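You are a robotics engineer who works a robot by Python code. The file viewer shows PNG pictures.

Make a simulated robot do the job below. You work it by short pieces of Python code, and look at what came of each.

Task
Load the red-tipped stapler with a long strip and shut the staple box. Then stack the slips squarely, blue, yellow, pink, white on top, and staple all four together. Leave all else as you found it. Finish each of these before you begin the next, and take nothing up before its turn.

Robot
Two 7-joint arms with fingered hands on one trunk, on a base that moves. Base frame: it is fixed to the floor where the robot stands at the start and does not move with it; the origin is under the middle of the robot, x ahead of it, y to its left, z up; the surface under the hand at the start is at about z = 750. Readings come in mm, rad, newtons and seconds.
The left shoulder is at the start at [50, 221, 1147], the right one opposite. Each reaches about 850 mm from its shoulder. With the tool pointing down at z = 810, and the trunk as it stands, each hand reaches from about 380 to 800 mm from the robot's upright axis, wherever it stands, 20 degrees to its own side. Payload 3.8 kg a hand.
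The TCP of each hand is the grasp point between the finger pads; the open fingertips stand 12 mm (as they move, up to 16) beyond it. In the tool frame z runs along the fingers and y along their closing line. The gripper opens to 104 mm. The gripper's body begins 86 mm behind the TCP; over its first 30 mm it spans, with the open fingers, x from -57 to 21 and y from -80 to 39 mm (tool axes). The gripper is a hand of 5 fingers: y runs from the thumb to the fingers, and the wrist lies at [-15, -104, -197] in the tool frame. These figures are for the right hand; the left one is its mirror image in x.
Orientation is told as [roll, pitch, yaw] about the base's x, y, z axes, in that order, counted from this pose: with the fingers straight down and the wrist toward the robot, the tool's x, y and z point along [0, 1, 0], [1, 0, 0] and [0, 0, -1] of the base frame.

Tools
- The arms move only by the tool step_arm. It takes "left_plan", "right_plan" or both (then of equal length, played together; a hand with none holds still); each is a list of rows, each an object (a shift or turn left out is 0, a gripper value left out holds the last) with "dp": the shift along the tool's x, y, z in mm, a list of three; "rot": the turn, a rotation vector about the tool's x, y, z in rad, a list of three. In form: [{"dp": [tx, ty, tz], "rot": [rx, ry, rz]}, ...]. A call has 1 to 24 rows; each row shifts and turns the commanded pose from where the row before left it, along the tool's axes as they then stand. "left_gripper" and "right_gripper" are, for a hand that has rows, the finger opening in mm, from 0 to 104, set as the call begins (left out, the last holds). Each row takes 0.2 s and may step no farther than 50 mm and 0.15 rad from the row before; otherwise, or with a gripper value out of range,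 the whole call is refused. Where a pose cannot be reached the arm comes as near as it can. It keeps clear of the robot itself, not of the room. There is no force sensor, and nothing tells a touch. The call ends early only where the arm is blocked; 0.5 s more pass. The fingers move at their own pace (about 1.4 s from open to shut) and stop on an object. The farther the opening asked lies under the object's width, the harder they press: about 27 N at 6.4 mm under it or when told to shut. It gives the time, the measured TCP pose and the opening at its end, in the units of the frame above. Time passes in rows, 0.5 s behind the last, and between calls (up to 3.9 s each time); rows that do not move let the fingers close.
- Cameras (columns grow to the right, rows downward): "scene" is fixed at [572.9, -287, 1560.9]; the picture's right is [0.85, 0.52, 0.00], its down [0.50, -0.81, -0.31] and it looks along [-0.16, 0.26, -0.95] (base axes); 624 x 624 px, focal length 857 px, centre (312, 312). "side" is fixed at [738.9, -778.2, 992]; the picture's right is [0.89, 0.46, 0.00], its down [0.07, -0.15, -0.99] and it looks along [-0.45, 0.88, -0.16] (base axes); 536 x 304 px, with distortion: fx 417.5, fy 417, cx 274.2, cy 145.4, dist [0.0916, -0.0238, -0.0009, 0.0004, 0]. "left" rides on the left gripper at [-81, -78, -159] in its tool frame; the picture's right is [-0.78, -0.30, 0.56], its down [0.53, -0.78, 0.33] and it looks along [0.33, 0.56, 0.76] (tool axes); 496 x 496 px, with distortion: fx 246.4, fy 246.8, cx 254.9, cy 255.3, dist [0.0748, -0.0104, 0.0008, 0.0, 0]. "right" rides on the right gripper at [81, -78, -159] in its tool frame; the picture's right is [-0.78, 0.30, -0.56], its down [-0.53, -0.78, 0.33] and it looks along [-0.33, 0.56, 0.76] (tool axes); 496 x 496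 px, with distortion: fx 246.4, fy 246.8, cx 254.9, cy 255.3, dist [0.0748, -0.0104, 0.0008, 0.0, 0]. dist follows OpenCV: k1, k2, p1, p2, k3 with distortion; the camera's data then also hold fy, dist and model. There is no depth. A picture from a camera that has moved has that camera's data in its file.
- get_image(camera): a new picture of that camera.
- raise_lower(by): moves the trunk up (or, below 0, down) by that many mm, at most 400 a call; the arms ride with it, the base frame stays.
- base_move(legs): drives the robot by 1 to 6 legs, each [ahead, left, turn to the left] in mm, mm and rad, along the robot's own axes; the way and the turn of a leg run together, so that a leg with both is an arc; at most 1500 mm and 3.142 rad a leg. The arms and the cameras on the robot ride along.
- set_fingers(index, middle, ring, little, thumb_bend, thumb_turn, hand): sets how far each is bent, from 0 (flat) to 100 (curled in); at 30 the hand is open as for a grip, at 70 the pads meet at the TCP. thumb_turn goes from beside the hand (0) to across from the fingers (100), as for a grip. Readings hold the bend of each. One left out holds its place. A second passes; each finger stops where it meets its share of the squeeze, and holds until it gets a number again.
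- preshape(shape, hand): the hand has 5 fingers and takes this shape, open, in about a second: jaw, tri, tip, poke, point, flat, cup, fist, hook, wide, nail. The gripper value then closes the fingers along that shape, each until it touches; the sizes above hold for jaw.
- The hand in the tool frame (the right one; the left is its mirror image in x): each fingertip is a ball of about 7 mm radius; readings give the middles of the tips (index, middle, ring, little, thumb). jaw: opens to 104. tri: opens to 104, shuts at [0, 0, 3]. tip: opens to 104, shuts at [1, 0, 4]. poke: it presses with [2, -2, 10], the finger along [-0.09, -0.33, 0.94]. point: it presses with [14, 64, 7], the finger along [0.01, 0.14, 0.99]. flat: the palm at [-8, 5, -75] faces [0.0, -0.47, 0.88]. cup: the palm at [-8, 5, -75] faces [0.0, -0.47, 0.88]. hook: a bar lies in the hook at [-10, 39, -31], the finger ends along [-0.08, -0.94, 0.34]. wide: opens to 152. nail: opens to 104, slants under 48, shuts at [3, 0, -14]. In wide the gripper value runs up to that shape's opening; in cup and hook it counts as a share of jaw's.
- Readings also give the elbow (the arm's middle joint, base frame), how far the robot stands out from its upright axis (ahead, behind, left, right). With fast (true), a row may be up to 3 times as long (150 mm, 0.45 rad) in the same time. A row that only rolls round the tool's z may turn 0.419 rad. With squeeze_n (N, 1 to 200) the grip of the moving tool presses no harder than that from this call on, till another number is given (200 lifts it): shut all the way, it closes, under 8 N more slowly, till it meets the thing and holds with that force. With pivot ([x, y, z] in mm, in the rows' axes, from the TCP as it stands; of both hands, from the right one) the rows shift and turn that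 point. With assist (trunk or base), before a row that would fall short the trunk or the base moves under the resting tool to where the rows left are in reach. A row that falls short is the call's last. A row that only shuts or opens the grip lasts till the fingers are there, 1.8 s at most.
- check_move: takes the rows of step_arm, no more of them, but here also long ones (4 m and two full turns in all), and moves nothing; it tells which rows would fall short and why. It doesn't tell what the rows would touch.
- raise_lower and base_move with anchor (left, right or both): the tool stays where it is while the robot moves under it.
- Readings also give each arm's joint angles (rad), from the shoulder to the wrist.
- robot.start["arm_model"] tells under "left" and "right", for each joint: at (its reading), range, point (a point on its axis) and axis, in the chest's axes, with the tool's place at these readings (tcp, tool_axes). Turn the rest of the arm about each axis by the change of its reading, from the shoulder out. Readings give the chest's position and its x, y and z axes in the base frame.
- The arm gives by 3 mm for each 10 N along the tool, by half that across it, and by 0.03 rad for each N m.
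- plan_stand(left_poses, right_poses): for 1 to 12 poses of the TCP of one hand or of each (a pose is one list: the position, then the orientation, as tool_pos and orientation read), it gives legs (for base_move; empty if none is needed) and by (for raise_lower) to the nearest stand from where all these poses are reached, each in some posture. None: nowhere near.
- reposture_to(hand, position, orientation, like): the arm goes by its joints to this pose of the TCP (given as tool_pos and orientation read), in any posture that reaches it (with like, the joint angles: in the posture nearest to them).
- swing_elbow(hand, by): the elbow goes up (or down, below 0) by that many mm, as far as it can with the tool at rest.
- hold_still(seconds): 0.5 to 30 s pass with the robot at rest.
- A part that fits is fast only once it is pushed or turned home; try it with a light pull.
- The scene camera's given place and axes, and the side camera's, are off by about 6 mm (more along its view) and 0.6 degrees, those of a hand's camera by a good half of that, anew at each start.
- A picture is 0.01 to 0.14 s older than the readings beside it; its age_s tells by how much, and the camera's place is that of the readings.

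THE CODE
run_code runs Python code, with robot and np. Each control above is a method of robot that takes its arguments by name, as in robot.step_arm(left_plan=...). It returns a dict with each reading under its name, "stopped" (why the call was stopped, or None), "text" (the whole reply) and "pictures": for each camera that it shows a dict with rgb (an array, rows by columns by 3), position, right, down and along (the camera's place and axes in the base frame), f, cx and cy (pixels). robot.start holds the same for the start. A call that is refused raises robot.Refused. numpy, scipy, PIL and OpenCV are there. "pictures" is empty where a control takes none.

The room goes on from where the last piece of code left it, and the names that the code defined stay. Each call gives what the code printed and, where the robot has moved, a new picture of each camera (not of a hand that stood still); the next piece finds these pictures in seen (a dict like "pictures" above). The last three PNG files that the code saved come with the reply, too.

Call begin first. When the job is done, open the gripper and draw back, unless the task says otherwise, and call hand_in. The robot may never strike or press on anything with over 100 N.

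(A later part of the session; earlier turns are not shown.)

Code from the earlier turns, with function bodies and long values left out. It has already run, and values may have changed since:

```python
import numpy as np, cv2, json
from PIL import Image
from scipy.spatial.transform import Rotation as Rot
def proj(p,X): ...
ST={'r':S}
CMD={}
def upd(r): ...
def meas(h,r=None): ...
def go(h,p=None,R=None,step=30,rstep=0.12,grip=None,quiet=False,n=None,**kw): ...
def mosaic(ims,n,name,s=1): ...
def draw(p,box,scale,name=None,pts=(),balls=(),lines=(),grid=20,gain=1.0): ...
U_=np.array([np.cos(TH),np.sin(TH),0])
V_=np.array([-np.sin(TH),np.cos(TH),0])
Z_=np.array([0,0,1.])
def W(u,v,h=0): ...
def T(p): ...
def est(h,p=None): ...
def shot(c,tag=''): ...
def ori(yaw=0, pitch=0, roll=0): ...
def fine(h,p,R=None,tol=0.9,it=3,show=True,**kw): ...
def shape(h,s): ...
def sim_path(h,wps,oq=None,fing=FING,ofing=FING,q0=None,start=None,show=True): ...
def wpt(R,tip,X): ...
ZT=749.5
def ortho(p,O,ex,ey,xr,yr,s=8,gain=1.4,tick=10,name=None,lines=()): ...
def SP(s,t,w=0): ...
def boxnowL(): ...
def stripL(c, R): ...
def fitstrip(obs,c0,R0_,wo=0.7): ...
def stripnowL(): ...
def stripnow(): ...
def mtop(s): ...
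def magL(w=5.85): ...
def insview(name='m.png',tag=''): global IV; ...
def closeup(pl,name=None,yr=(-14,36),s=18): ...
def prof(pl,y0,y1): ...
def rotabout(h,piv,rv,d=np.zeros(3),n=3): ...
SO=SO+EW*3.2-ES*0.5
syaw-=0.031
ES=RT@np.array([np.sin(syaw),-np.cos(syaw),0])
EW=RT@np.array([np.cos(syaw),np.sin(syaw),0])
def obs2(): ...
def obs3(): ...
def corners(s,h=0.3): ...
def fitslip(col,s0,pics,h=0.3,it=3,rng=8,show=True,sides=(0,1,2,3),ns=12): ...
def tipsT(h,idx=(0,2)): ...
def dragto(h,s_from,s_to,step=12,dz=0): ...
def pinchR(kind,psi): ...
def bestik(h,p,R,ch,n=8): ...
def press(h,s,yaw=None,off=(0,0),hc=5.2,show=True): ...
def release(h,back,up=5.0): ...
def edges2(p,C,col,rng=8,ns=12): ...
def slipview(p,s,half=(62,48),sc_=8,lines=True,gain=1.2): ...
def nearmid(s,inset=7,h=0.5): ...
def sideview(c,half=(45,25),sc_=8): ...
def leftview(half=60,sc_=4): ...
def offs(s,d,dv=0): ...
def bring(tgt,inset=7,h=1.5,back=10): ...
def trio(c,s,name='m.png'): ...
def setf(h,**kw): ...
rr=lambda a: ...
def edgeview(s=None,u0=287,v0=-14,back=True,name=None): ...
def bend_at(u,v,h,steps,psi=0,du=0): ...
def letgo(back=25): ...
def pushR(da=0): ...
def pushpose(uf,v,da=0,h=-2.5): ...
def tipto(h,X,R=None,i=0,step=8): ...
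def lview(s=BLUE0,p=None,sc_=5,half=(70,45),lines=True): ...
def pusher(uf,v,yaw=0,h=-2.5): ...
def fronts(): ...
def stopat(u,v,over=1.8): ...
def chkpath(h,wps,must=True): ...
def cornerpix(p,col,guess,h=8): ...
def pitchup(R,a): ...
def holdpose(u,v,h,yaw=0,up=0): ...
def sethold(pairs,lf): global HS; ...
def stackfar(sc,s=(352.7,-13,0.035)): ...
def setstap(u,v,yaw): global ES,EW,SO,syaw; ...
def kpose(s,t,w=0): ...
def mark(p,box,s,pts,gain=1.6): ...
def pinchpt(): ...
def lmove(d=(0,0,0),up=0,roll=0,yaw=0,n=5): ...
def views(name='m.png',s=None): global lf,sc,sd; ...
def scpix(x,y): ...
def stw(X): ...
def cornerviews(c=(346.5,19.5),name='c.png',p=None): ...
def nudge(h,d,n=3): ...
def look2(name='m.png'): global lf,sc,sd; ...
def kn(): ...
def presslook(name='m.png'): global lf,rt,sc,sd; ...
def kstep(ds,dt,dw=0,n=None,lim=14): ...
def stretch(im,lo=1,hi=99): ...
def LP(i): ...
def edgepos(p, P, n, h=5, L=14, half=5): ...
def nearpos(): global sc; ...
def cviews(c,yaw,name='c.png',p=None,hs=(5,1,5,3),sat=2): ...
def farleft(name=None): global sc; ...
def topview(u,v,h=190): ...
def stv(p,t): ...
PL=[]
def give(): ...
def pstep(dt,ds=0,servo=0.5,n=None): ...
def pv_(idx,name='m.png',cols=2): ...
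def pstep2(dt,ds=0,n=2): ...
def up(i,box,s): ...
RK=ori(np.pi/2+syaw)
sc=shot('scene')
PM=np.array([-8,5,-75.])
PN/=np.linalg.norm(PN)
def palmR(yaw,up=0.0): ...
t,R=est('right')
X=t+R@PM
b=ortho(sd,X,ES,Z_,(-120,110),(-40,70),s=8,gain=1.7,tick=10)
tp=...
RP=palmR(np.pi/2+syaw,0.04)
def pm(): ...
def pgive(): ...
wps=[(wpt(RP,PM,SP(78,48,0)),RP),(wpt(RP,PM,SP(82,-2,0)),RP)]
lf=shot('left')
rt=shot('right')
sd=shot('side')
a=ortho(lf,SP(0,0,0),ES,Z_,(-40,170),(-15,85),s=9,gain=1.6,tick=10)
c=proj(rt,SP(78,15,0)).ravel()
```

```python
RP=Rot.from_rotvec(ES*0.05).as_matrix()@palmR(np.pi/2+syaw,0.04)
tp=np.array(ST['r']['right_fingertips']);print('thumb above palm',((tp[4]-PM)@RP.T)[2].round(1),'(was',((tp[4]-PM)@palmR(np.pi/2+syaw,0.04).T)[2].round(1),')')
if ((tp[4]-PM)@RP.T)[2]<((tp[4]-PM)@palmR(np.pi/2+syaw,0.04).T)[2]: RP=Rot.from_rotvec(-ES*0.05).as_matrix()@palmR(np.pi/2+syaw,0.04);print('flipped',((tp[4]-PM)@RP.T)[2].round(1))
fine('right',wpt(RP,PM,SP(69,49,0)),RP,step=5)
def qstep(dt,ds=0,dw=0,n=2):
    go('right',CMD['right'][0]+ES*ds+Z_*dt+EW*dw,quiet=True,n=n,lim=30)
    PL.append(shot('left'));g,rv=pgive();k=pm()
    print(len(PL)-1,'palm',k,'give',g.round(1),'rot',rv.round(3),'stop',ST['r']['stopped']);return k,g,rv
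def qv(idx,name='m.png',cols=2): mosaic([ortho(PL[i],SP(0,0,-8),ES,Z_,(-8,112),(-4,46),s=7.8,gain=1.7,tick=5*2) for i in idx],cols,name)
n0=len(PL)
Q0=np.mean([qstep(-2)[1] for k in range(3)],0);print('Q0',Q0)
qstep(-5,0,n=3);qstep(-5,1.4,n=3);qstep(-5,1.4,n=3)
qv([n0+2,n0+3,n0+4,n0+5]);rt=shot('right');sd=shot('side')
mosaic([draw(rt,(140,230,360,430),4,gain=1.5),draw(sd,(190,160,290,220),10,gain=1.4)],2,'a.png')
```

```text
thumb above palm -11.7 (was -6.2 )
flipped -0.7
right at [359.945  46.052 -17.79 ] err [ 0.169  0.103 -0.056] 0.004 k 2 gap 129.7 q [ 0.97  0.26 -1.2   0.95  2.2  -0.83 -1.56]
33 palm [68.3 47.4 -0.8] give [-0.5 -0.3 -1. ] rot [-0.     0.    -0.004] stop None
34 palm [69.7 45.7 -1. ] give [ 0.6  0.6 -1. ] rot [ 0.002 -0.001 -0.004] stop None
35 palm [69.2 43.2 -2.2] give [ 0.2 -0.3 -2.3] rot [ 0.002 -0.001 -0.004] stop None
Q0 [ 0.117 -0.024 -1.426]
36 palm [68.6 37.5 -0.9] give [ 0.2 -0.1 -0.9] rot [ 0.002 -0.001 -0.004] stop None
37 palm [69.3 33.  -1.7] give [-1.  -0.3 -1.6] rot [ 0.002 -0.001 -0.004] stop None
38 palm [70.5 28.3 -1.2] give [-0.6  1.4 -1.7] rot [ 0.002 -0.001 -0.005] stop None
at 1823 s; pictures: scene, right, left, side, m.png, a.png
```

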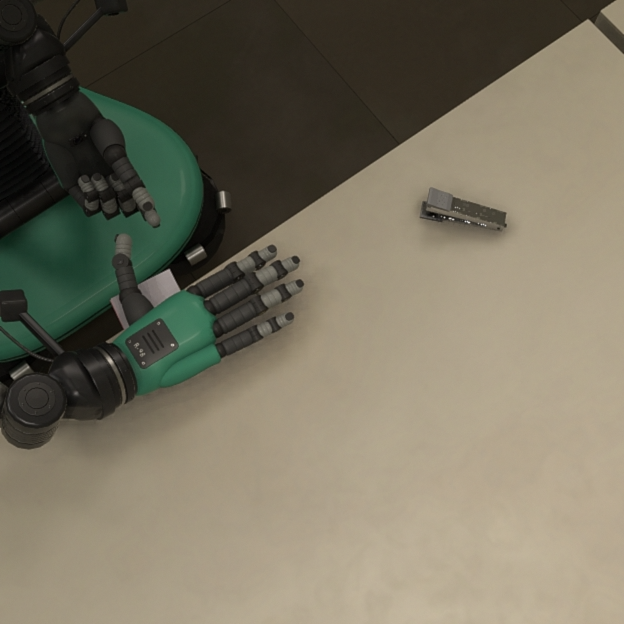

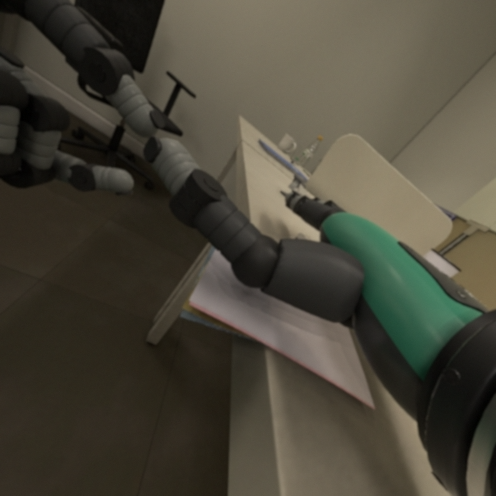

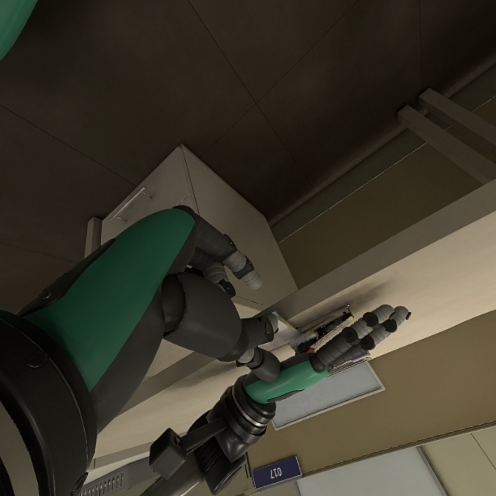

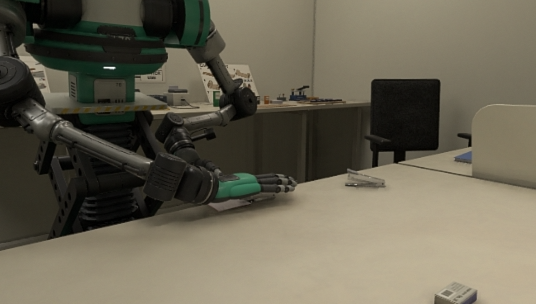

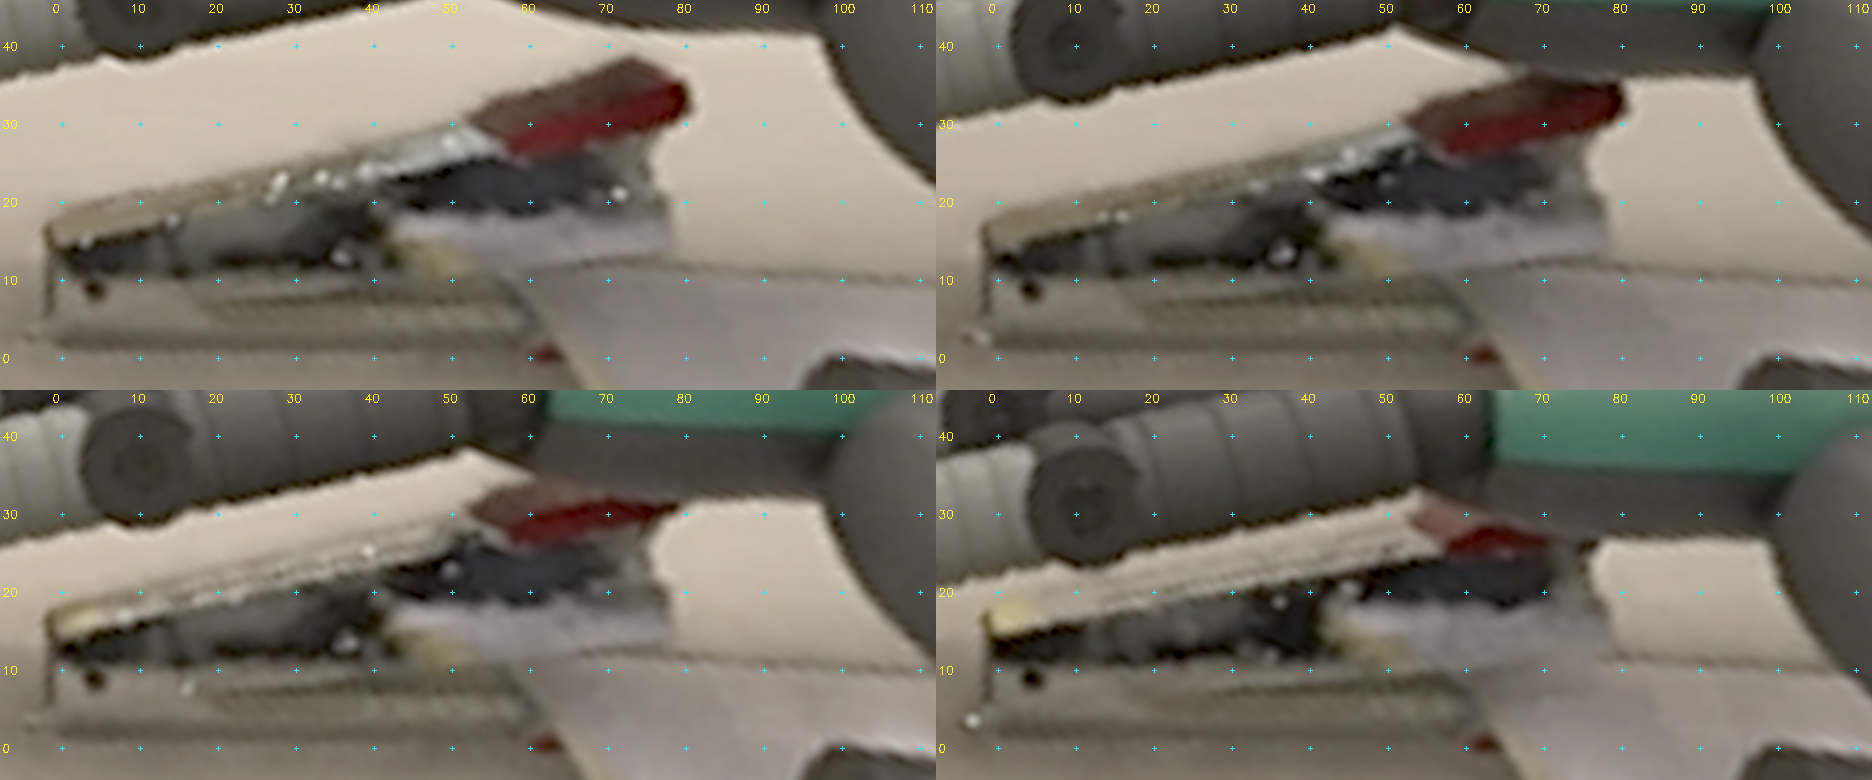

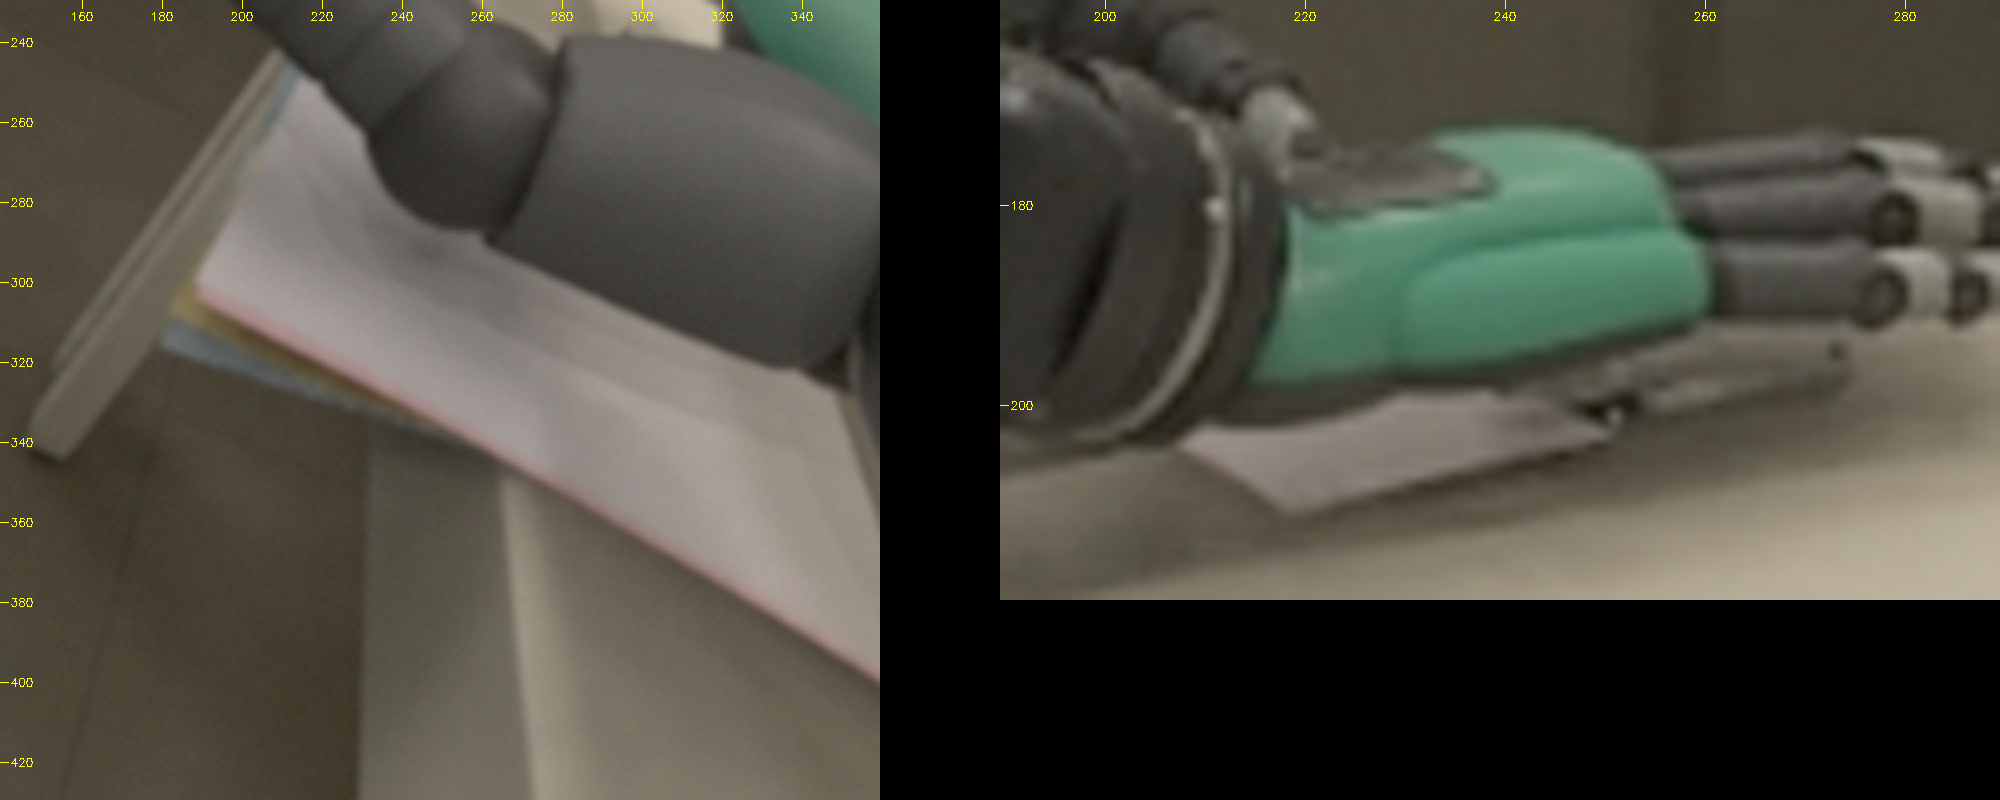

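```python
def prot(rv,dt=0,ds=0,dw=0,n=2):
    p0,Ra=CMD['right'];C=p0+Ra@(PM+np.array([0,-8,-4.]));Q=Rot.from_rotvec(ES*rv[0]+Z_*rv[1]+EW*rv[2]).as_matrix()
    go('right',C+Q@(p0-C)+ES*ds+Z_*dt+EW*dw,Q@Ra,quiet=True,n=n,lim=30)
    PL.append(shot('left'));g,r_=pgive();k=pm();t,R=est('right');tp=np.array(ST['r']['right_fingertips'])
    print(len(PL)-1,'palm',k,'give',g.round(1),'rot',r_.round(3),'tip h',(tp@R.T+t)[:,2].round(0)-ZT,'stop',ST['r']['stopped']);return k,g,r_
n0=len(PL)
prot((-0.03,0,0),-3,0.9,0.5);prot((0,0,0),-4,1.0);prot((0,0,0),-3,0.5)
qv([n0+1,n0+2]);rt=shot('right');sd=shot('side')
mosaic([draw(rt,(140,230,380,430),4,gain=1.5),draw(sd,(190,170,290,220),9,gain=1.4)],2,'a.png')
```

```text
39 palm [72.1 24.6 -0.5] give [-0.3 -1.  -0.8] rot [ 0.001  0.003 -0.001] tip h [25.5 27.5 25.5 22.5 27.5] stop None
40 palm [72.5 22.1 -0.5] give [-1.2  0.9 -1.3] rot [ 0.007 -0.002  0.002] tip h [23.5 24.5 23.5 20.5 24.5] stop None
41 palm [71.7 20.2 -0.7] give [-2.7  2.8 -1.3] rot [ 0.007 -0.     0.002] tip h [22.5 22.5 21.5 19.5 22.5] stop None
at 1825 s; pictures: scene, right, left, side, m.png, a.png
```

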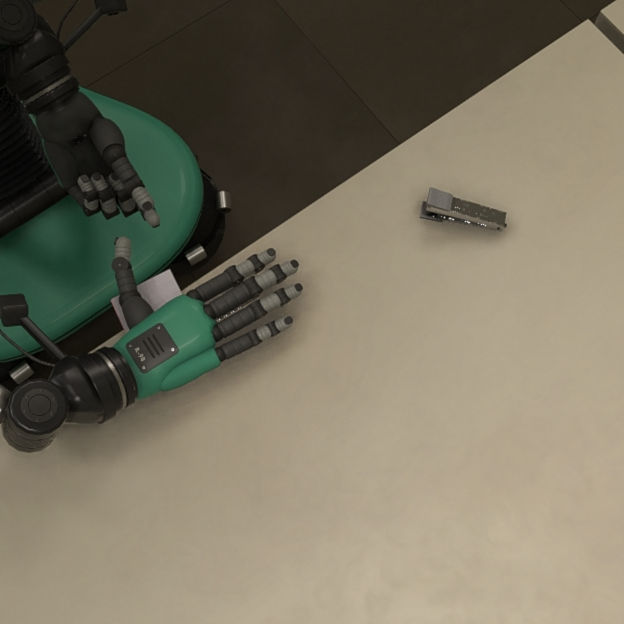

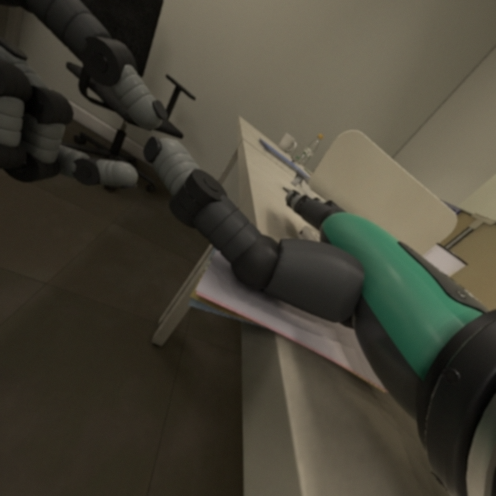

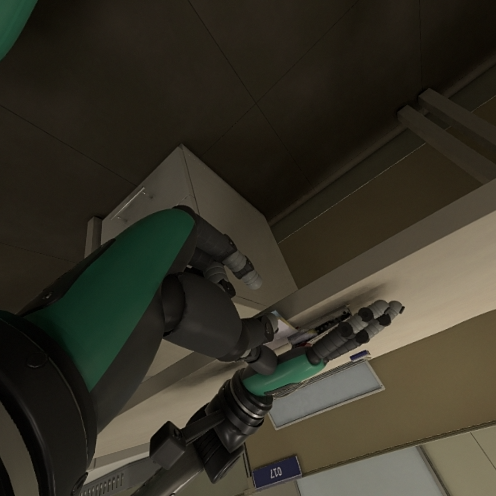

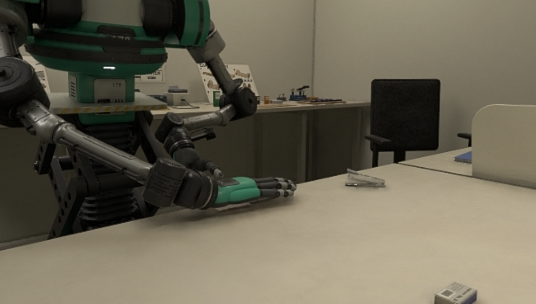

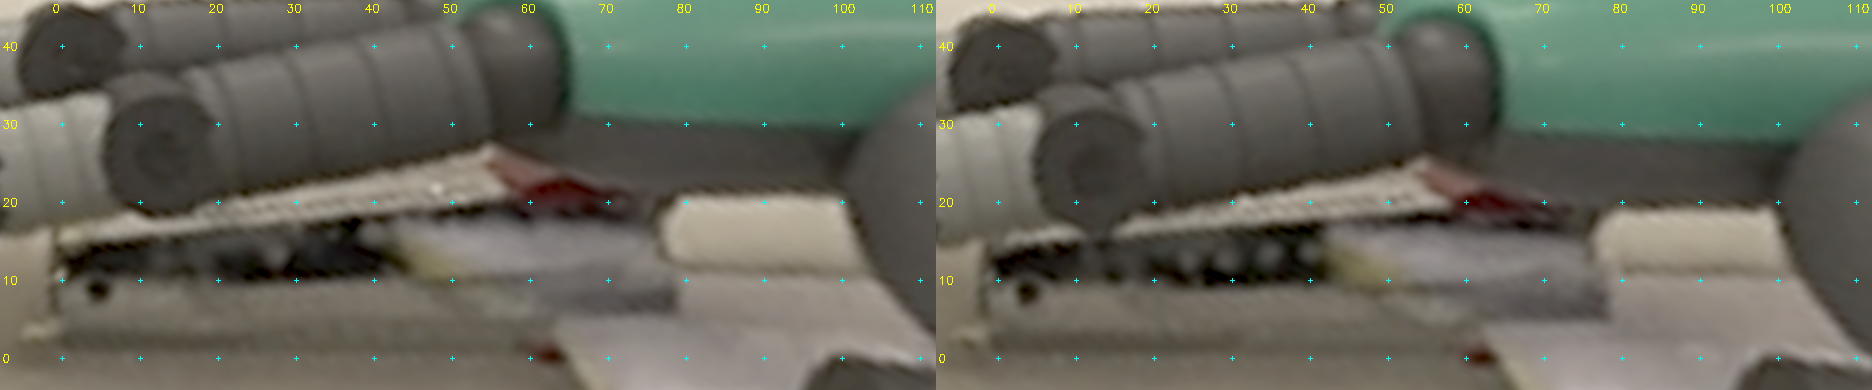

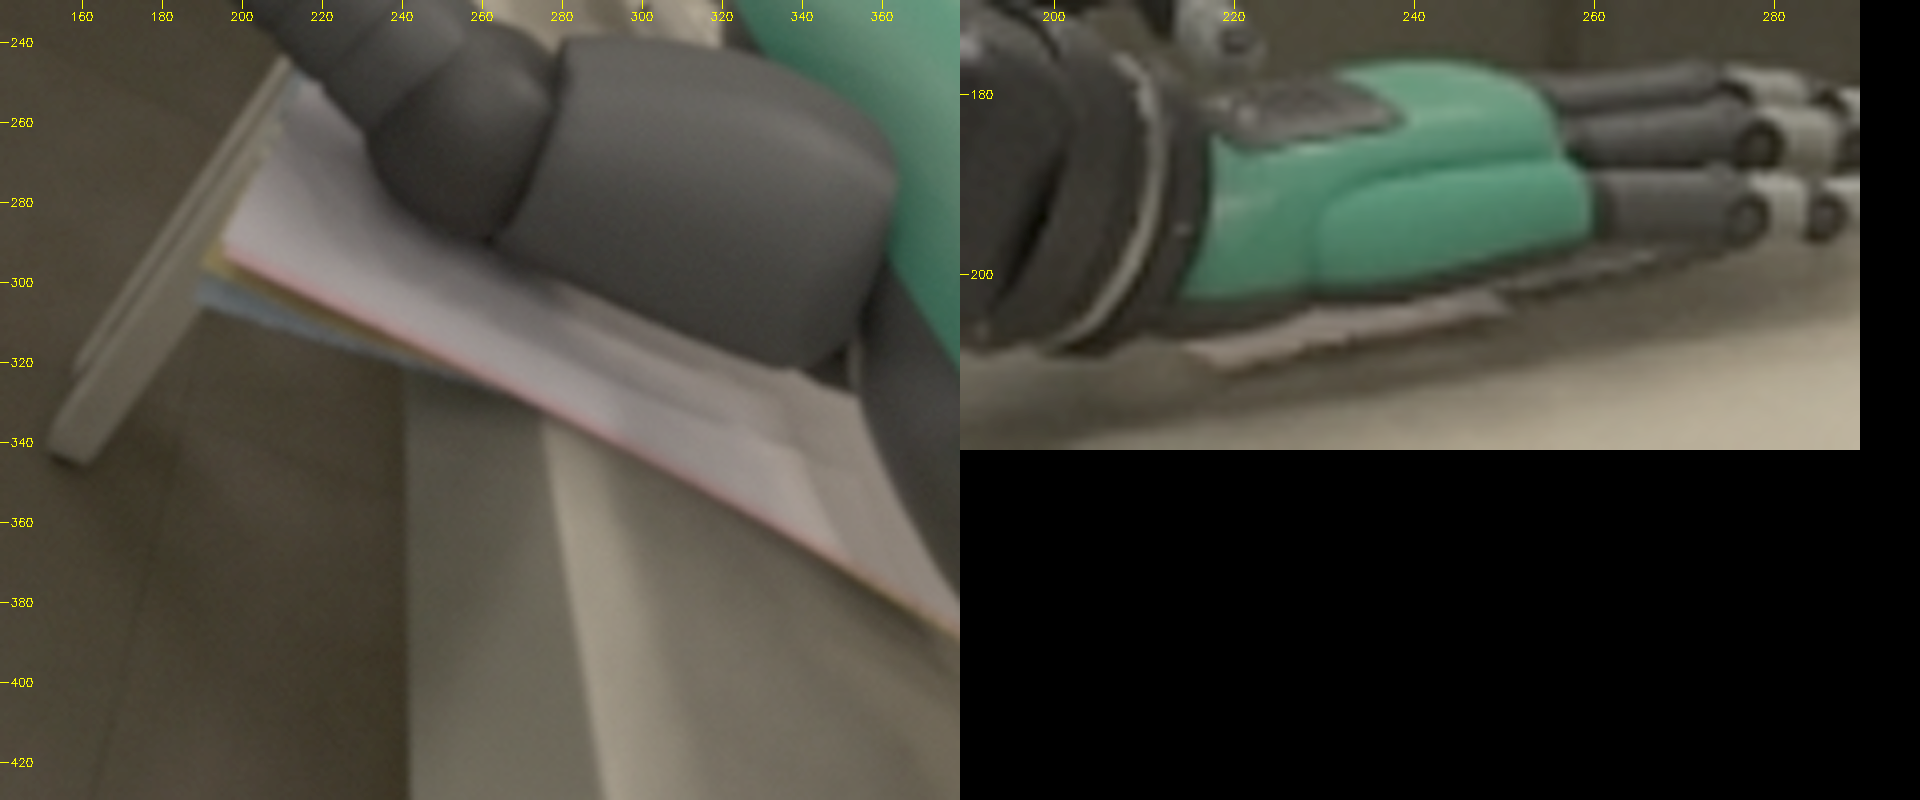

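```python
n0=len(PL);hist=[]
for k in range(6):
    k_,g,r_=prot((0,0,0),-3,0);hist.append((k_,g,r_))
    if g[1]>14.5 or abs(r_[2])>0.05 or abs(g[0])>7 or k_[1]<15.3: break
qv([n0,n0+1,len(PL)-2,len(PL)-1]);rt=shot('right');sd=shot('side')
mosaic([draw(rt,(140,230,380,430),4,gain=1.5),draw(sd,(190,170,290,220),9,gain=1.4)],2,'a.png')
```

```text
42 palm [72.6 19.3 -1.1] give [-1.   4.5 -2.1] rot [ 0.008  0.001 -0.   ] tip h [21.5 21.5 20.5 18.5 21.5] stop None
43 palm [72.1 18.5  0.2] give [-1.5  6.1  0.1] rot [ 0.012  0.001 -0.001] tip h [20.5 21.5 19.5 17.5 20.5] stop None
44 palm [72.1 18.1 -0.8] give [-2.4  9.  -2.1] rot [ 0.015 -0.    -0.   ] tip h [20.5 20.5 19.5 17.5 18.5] stop None
45 palm [72.9 17.8 -0.3] give [-0.9 11.4 -1. ] rot [ 0.018 -0.002  0.001] tip h [20.5 20.5 19.5 17.5 18.5] stop None
46 palm [71.6 15.7 -0.1] give [-2.2 12.9 -0.7] rot [ 0.024 -0.003 -0.002] tip h [17.5 18.5 17.5 15.5 17.5] stop None
47 palm [71.5 15.4  0.1] give [-2.4 15.6 -0.6] rot [ 0.026 -0.004 -0.003] tip h [17.5 17.5 16.5 14.5 16.5] stop None
at 1829 s; pictures: scene, right, left, side, m.png, a.png
```

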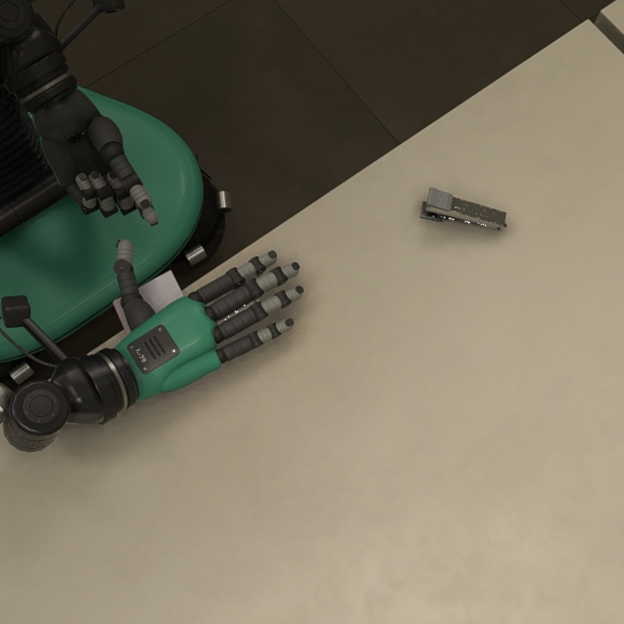

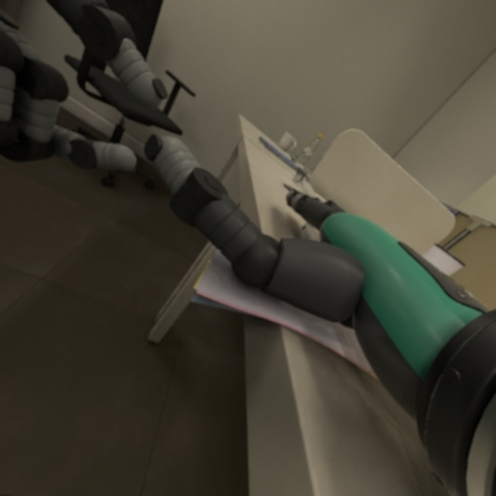

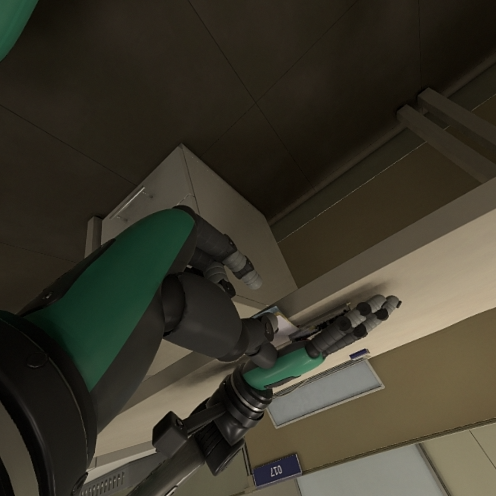

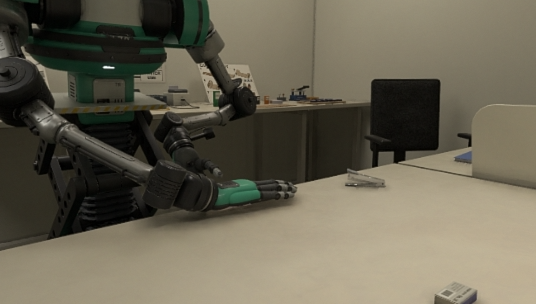

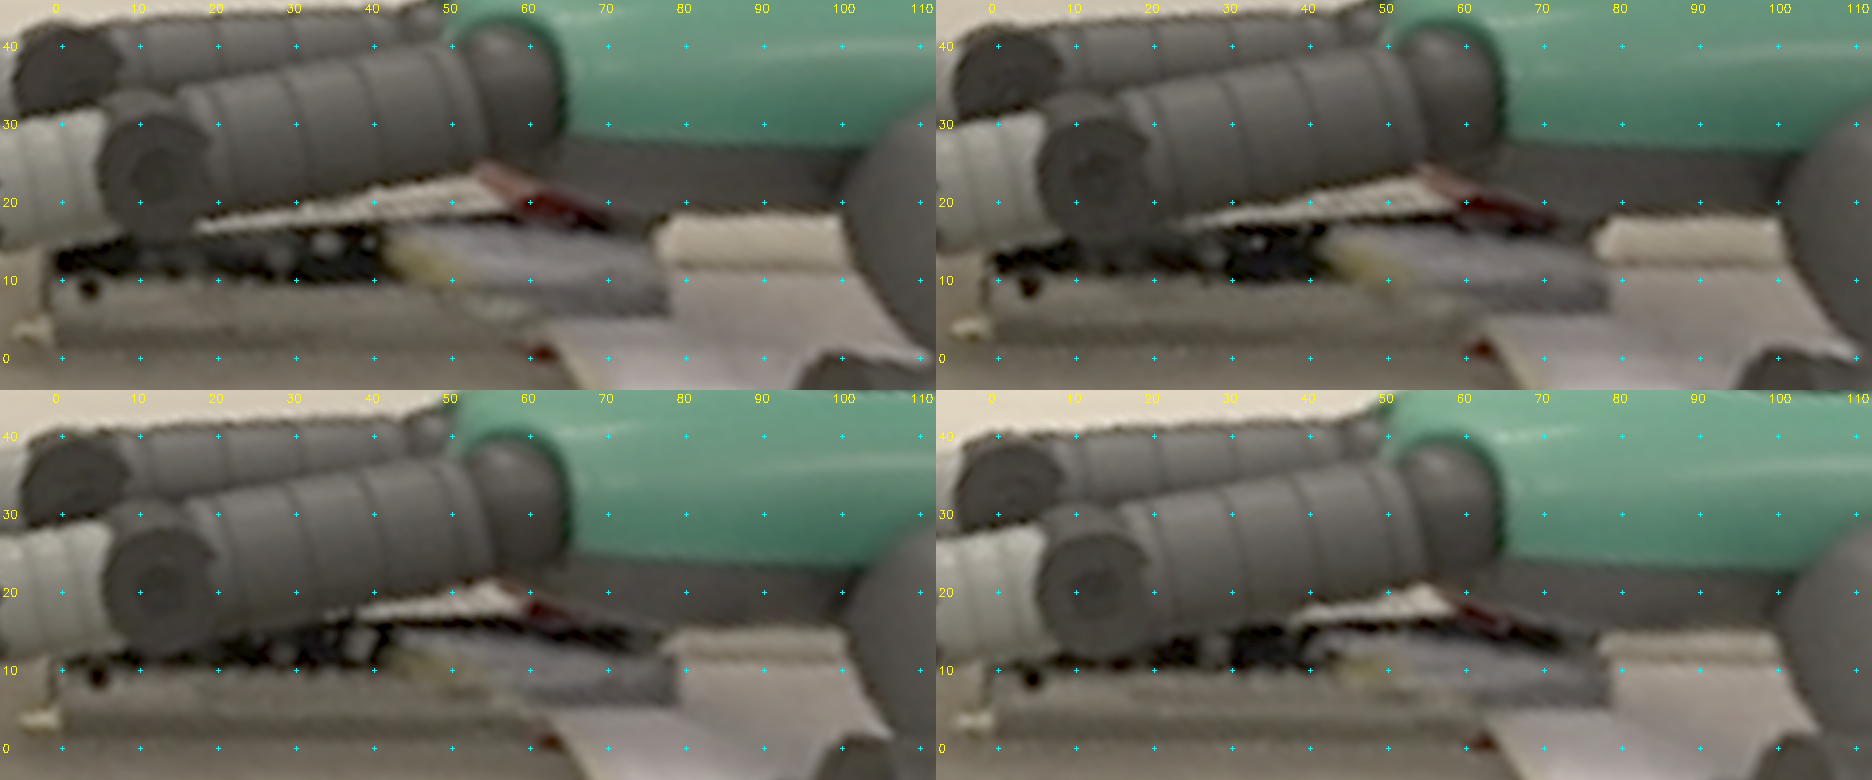

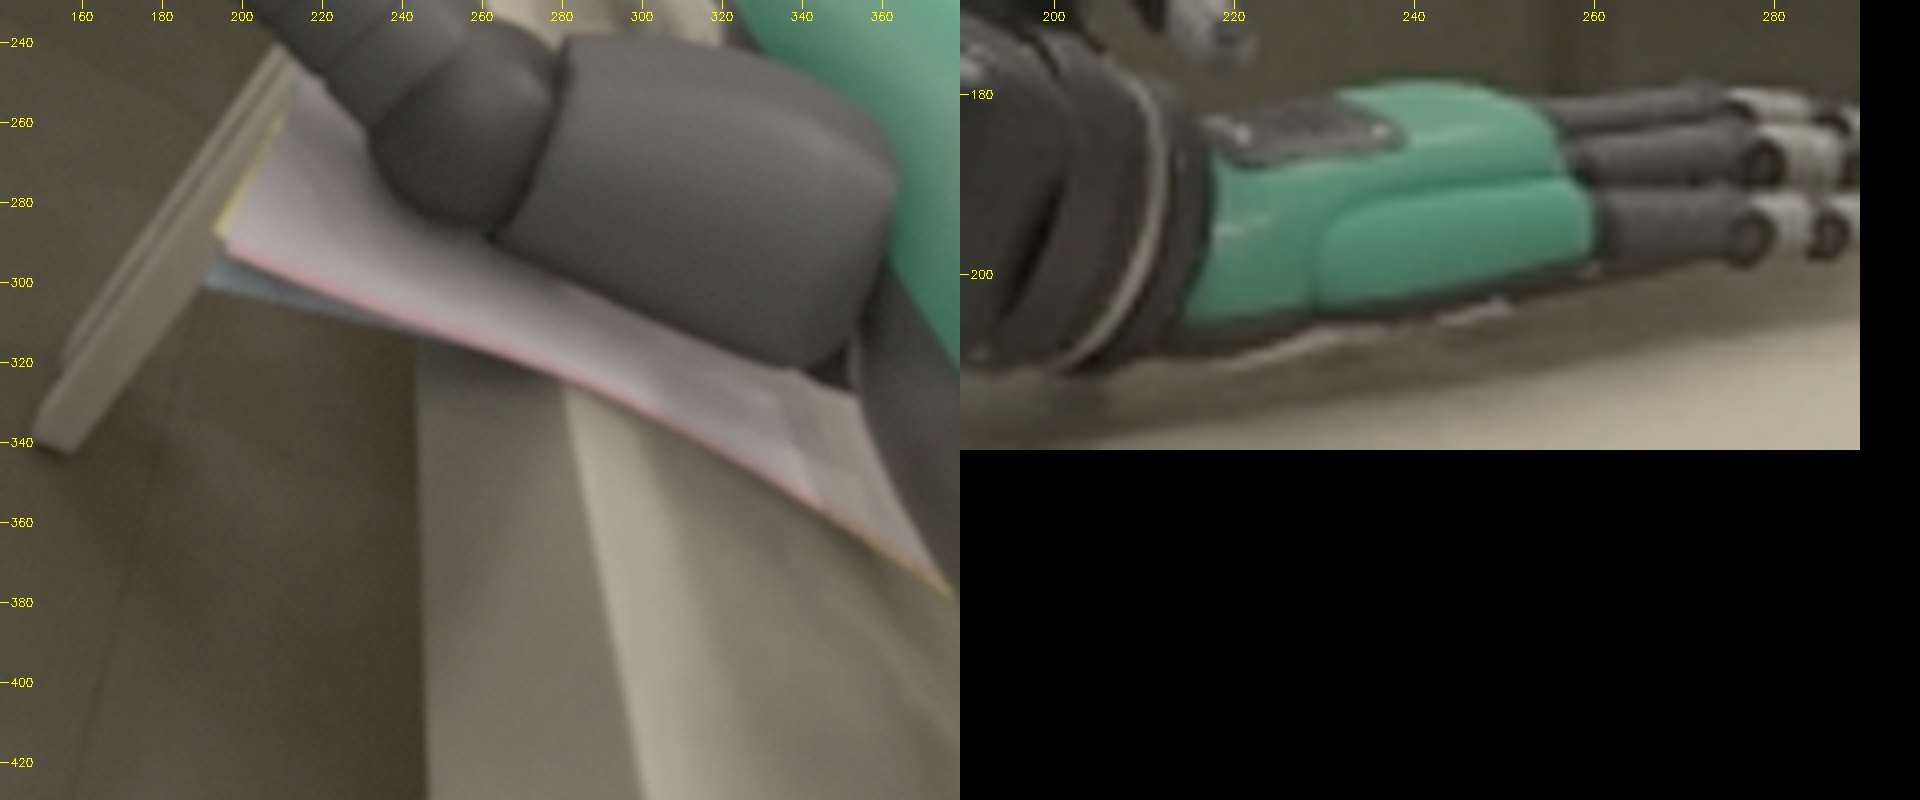

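```python
n0=len(PL)
for k in range(3):
    k_,g,r_=prot((-0.008,0,0),-2,-0.3)
    if g[1]>20 or abs(g[0])>7 or k_[1]<12: break
upd(robot.hold_still(seconds=0.7));PL.append(shot('left'));print(pm(),pgive())
mosaic([ortho(PL[i],SP(0,0,-8),ES,Z_,(40,100),(-2,28),s=15,gain=1.8,tick=5) for i in(45,46,n0,len(PL)-1)],2,'m.png');rt=shot('right');sd=shot('side')
mosaic([draw(rt,(140,230,380,430),4,gain=1.5),draw(sd,(190,170,290,220),9,gain=1.4)],2,'a.png')
```

```text
48 palm [71.6 15.9  0.8] give [-2.2 18.3  0.1] rot [ 0.029 -0.006 -0.008] tip h [17.5 17.5 16.5 14.5 17.5] stop None
49 palm [72.1 15.9  1.3] give [-2.1 19.8  0.5] rot [ 0.031 -0.006 -0.007] tip h [17.5 17.5 16.5 14.5 19.5] stop None
50 palm [72.1 15.2  0.8] give [-0.6 20.7 -0.2] rot [ 0.036 -0.002 -0.005] tip h [17.5 17.5 15.5 13.5 19.5] stop None
[71.9 15.2  1. ] (array([-0.785, 20.692, -0.031]), array([ 0.036, -0.002, -0.005]))
at 1832 s; pictures: scene, side, m.png, a.png
```

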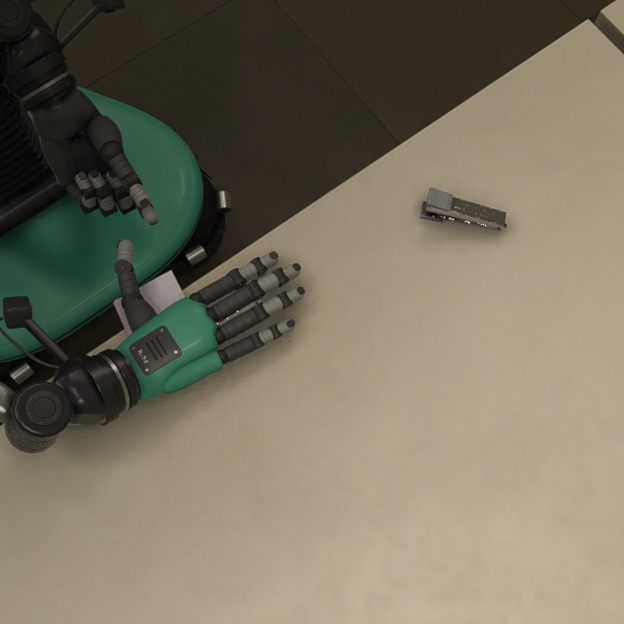

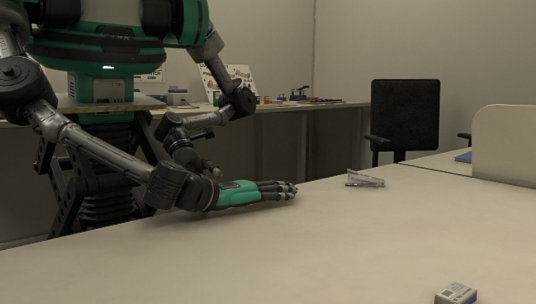

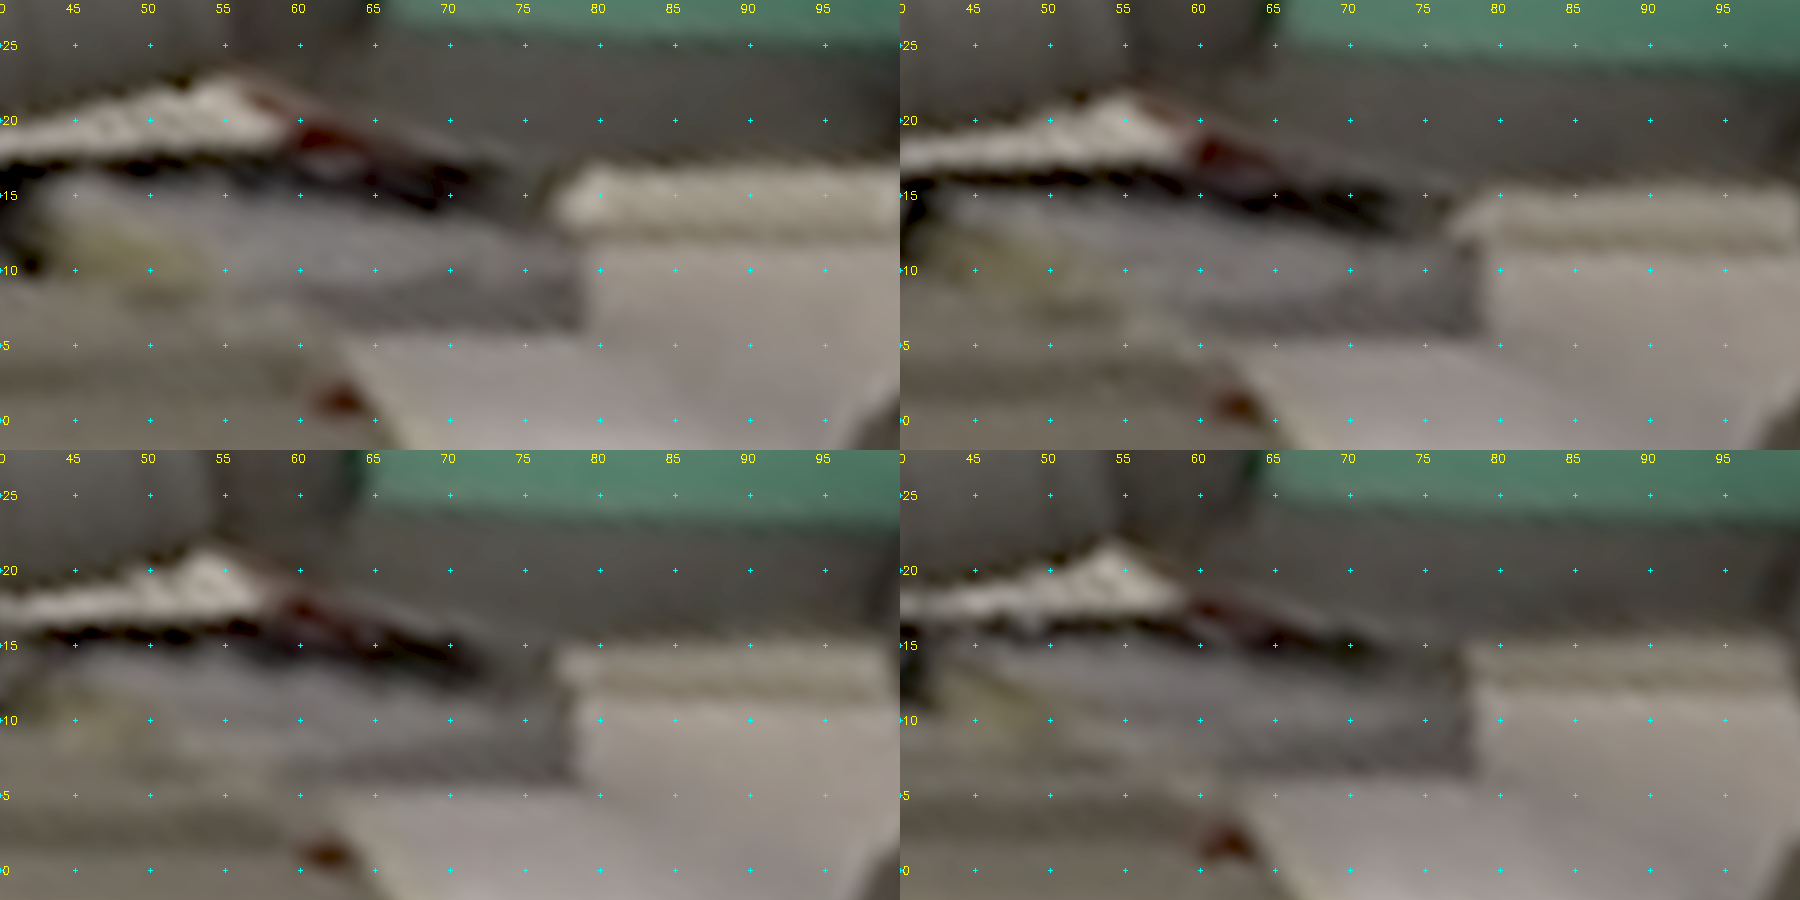

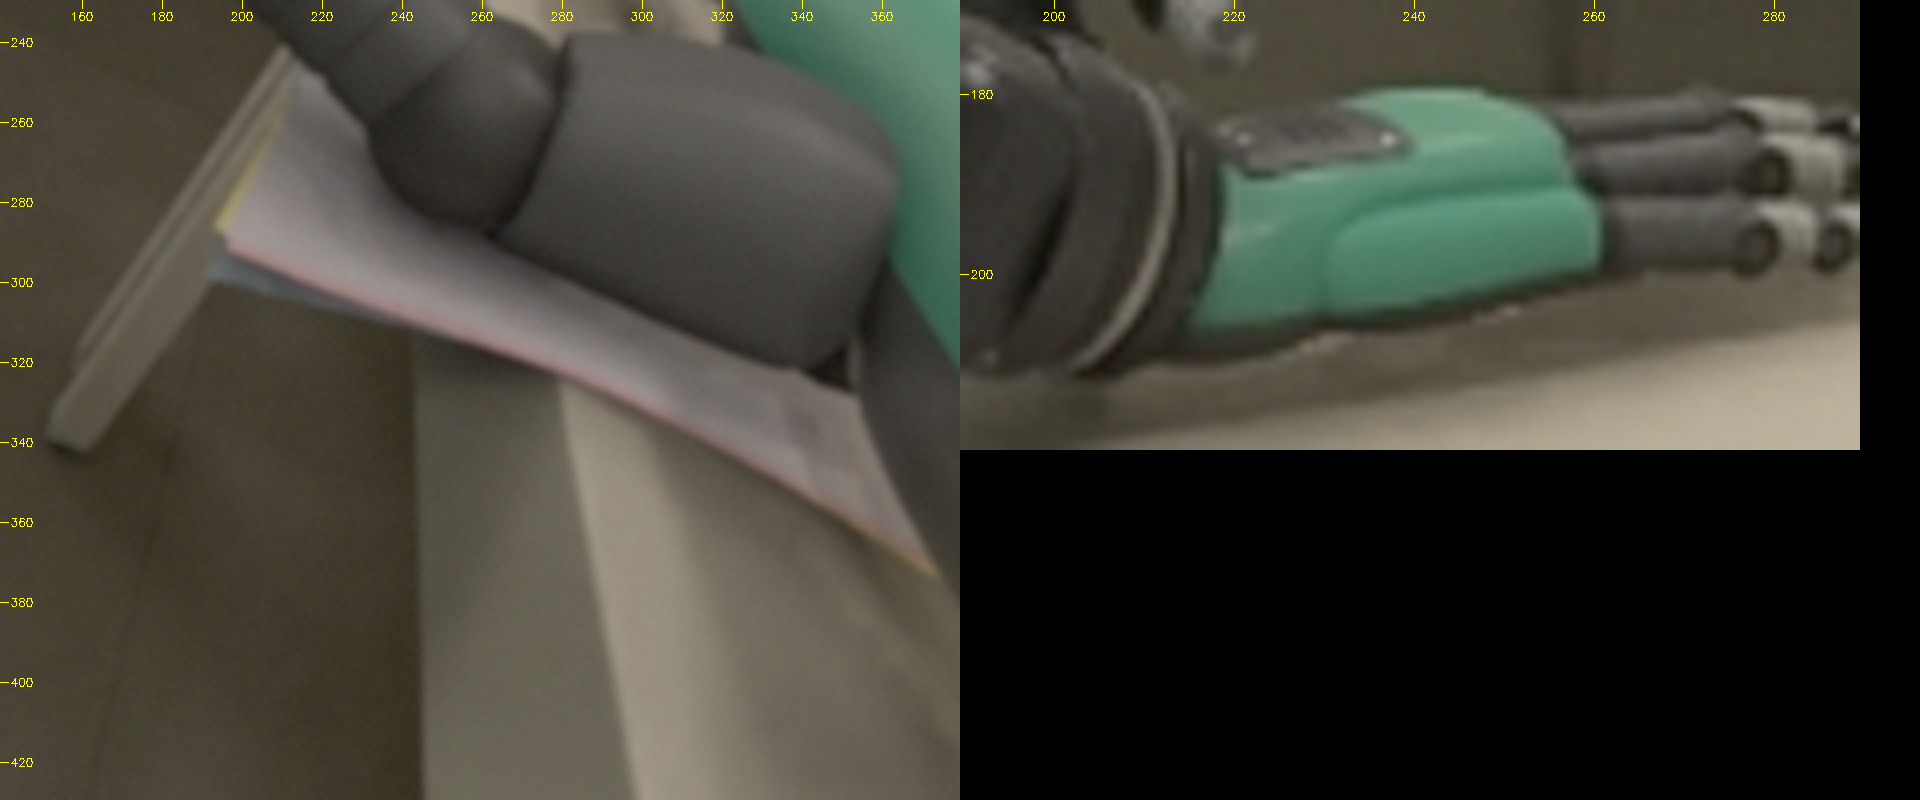

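```python
prot((0.012,0,0),7,0.6,n=2);prot((0.012,0,0),7,0.3,n=2);prot((0,0,0),5,-0.3,n=2);prot((0,0,0),5,-1.0,n=2);prot((0,0,0),6,-1.6,n=2);prot((0,0,0),8,-1.6,n=2)
go('right',CMD['right'][0]+Z_*50,quiet=True,step=12)
rt=shot('right')
go('right',wpt(RP,PM,SP(230,150,0)),RP,quiet=True,step=22)
sc=shot('scene');lf=shot('left')
Image.fromarray(ortho(sc,W(345,0,4),-V_,U_,(-100,65),(-60,60),s=7,gain=1.1,tick=10)).save('a.png')
c=proj(rt,SP(78,6,0)).ravel()
mosaic([draw(lf,(245,285,365,375),8,gain=1.5),draw(rt,(c[0]-110,c[1]-80,c[0]+50,c[1]+80),5,gain=1.4)],2,'m.png')
```

```text
52 palm [71.3 16.   1.2] give [-1.9 15.   0.6] rot [ 0.024 -0.003 -0.007] tip h [17.5 17.5 16.5 14.5 18.5] stop None
53 palm [71.6 18.7  1. ] give [-2.7 10.2  1.1] rot [ 0.013  0.001 -0.012] tip h [19.5 19.5 18.5 16.5 20.5] stop None
54 palm [71.9 18.8  0.7] give [-1.5  4.7 -0.2] rot [ 0.009  0.003 -0.012] tip h [20.5 19.5 18.5 16.5 21.5] stop None
55 palm [71.  20.3  0.2] give [-1.9  1.8  0.2] rot [ 0.003  0.003 -0.011] tip h [21.5 21.5 20.5 17.5 23.5] stop None
56 palm [69.9 24.1 -0. ] give [-1.3  0.  -0.5] rot [ 0.     0.001 -0.005] tip h [26.5 26.5 24.5 22.5 27.5] stop None
57 palm [68.4 30.5 -0.3] give [-1.1 -2.4 -1.7] rot [ 0.     0.001 -0.005] tip h [32.5 32.5 31.5 28.5 34.5] stop None
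at 1840 s; pictures: scene, right, left, side, a.png, m.png
```

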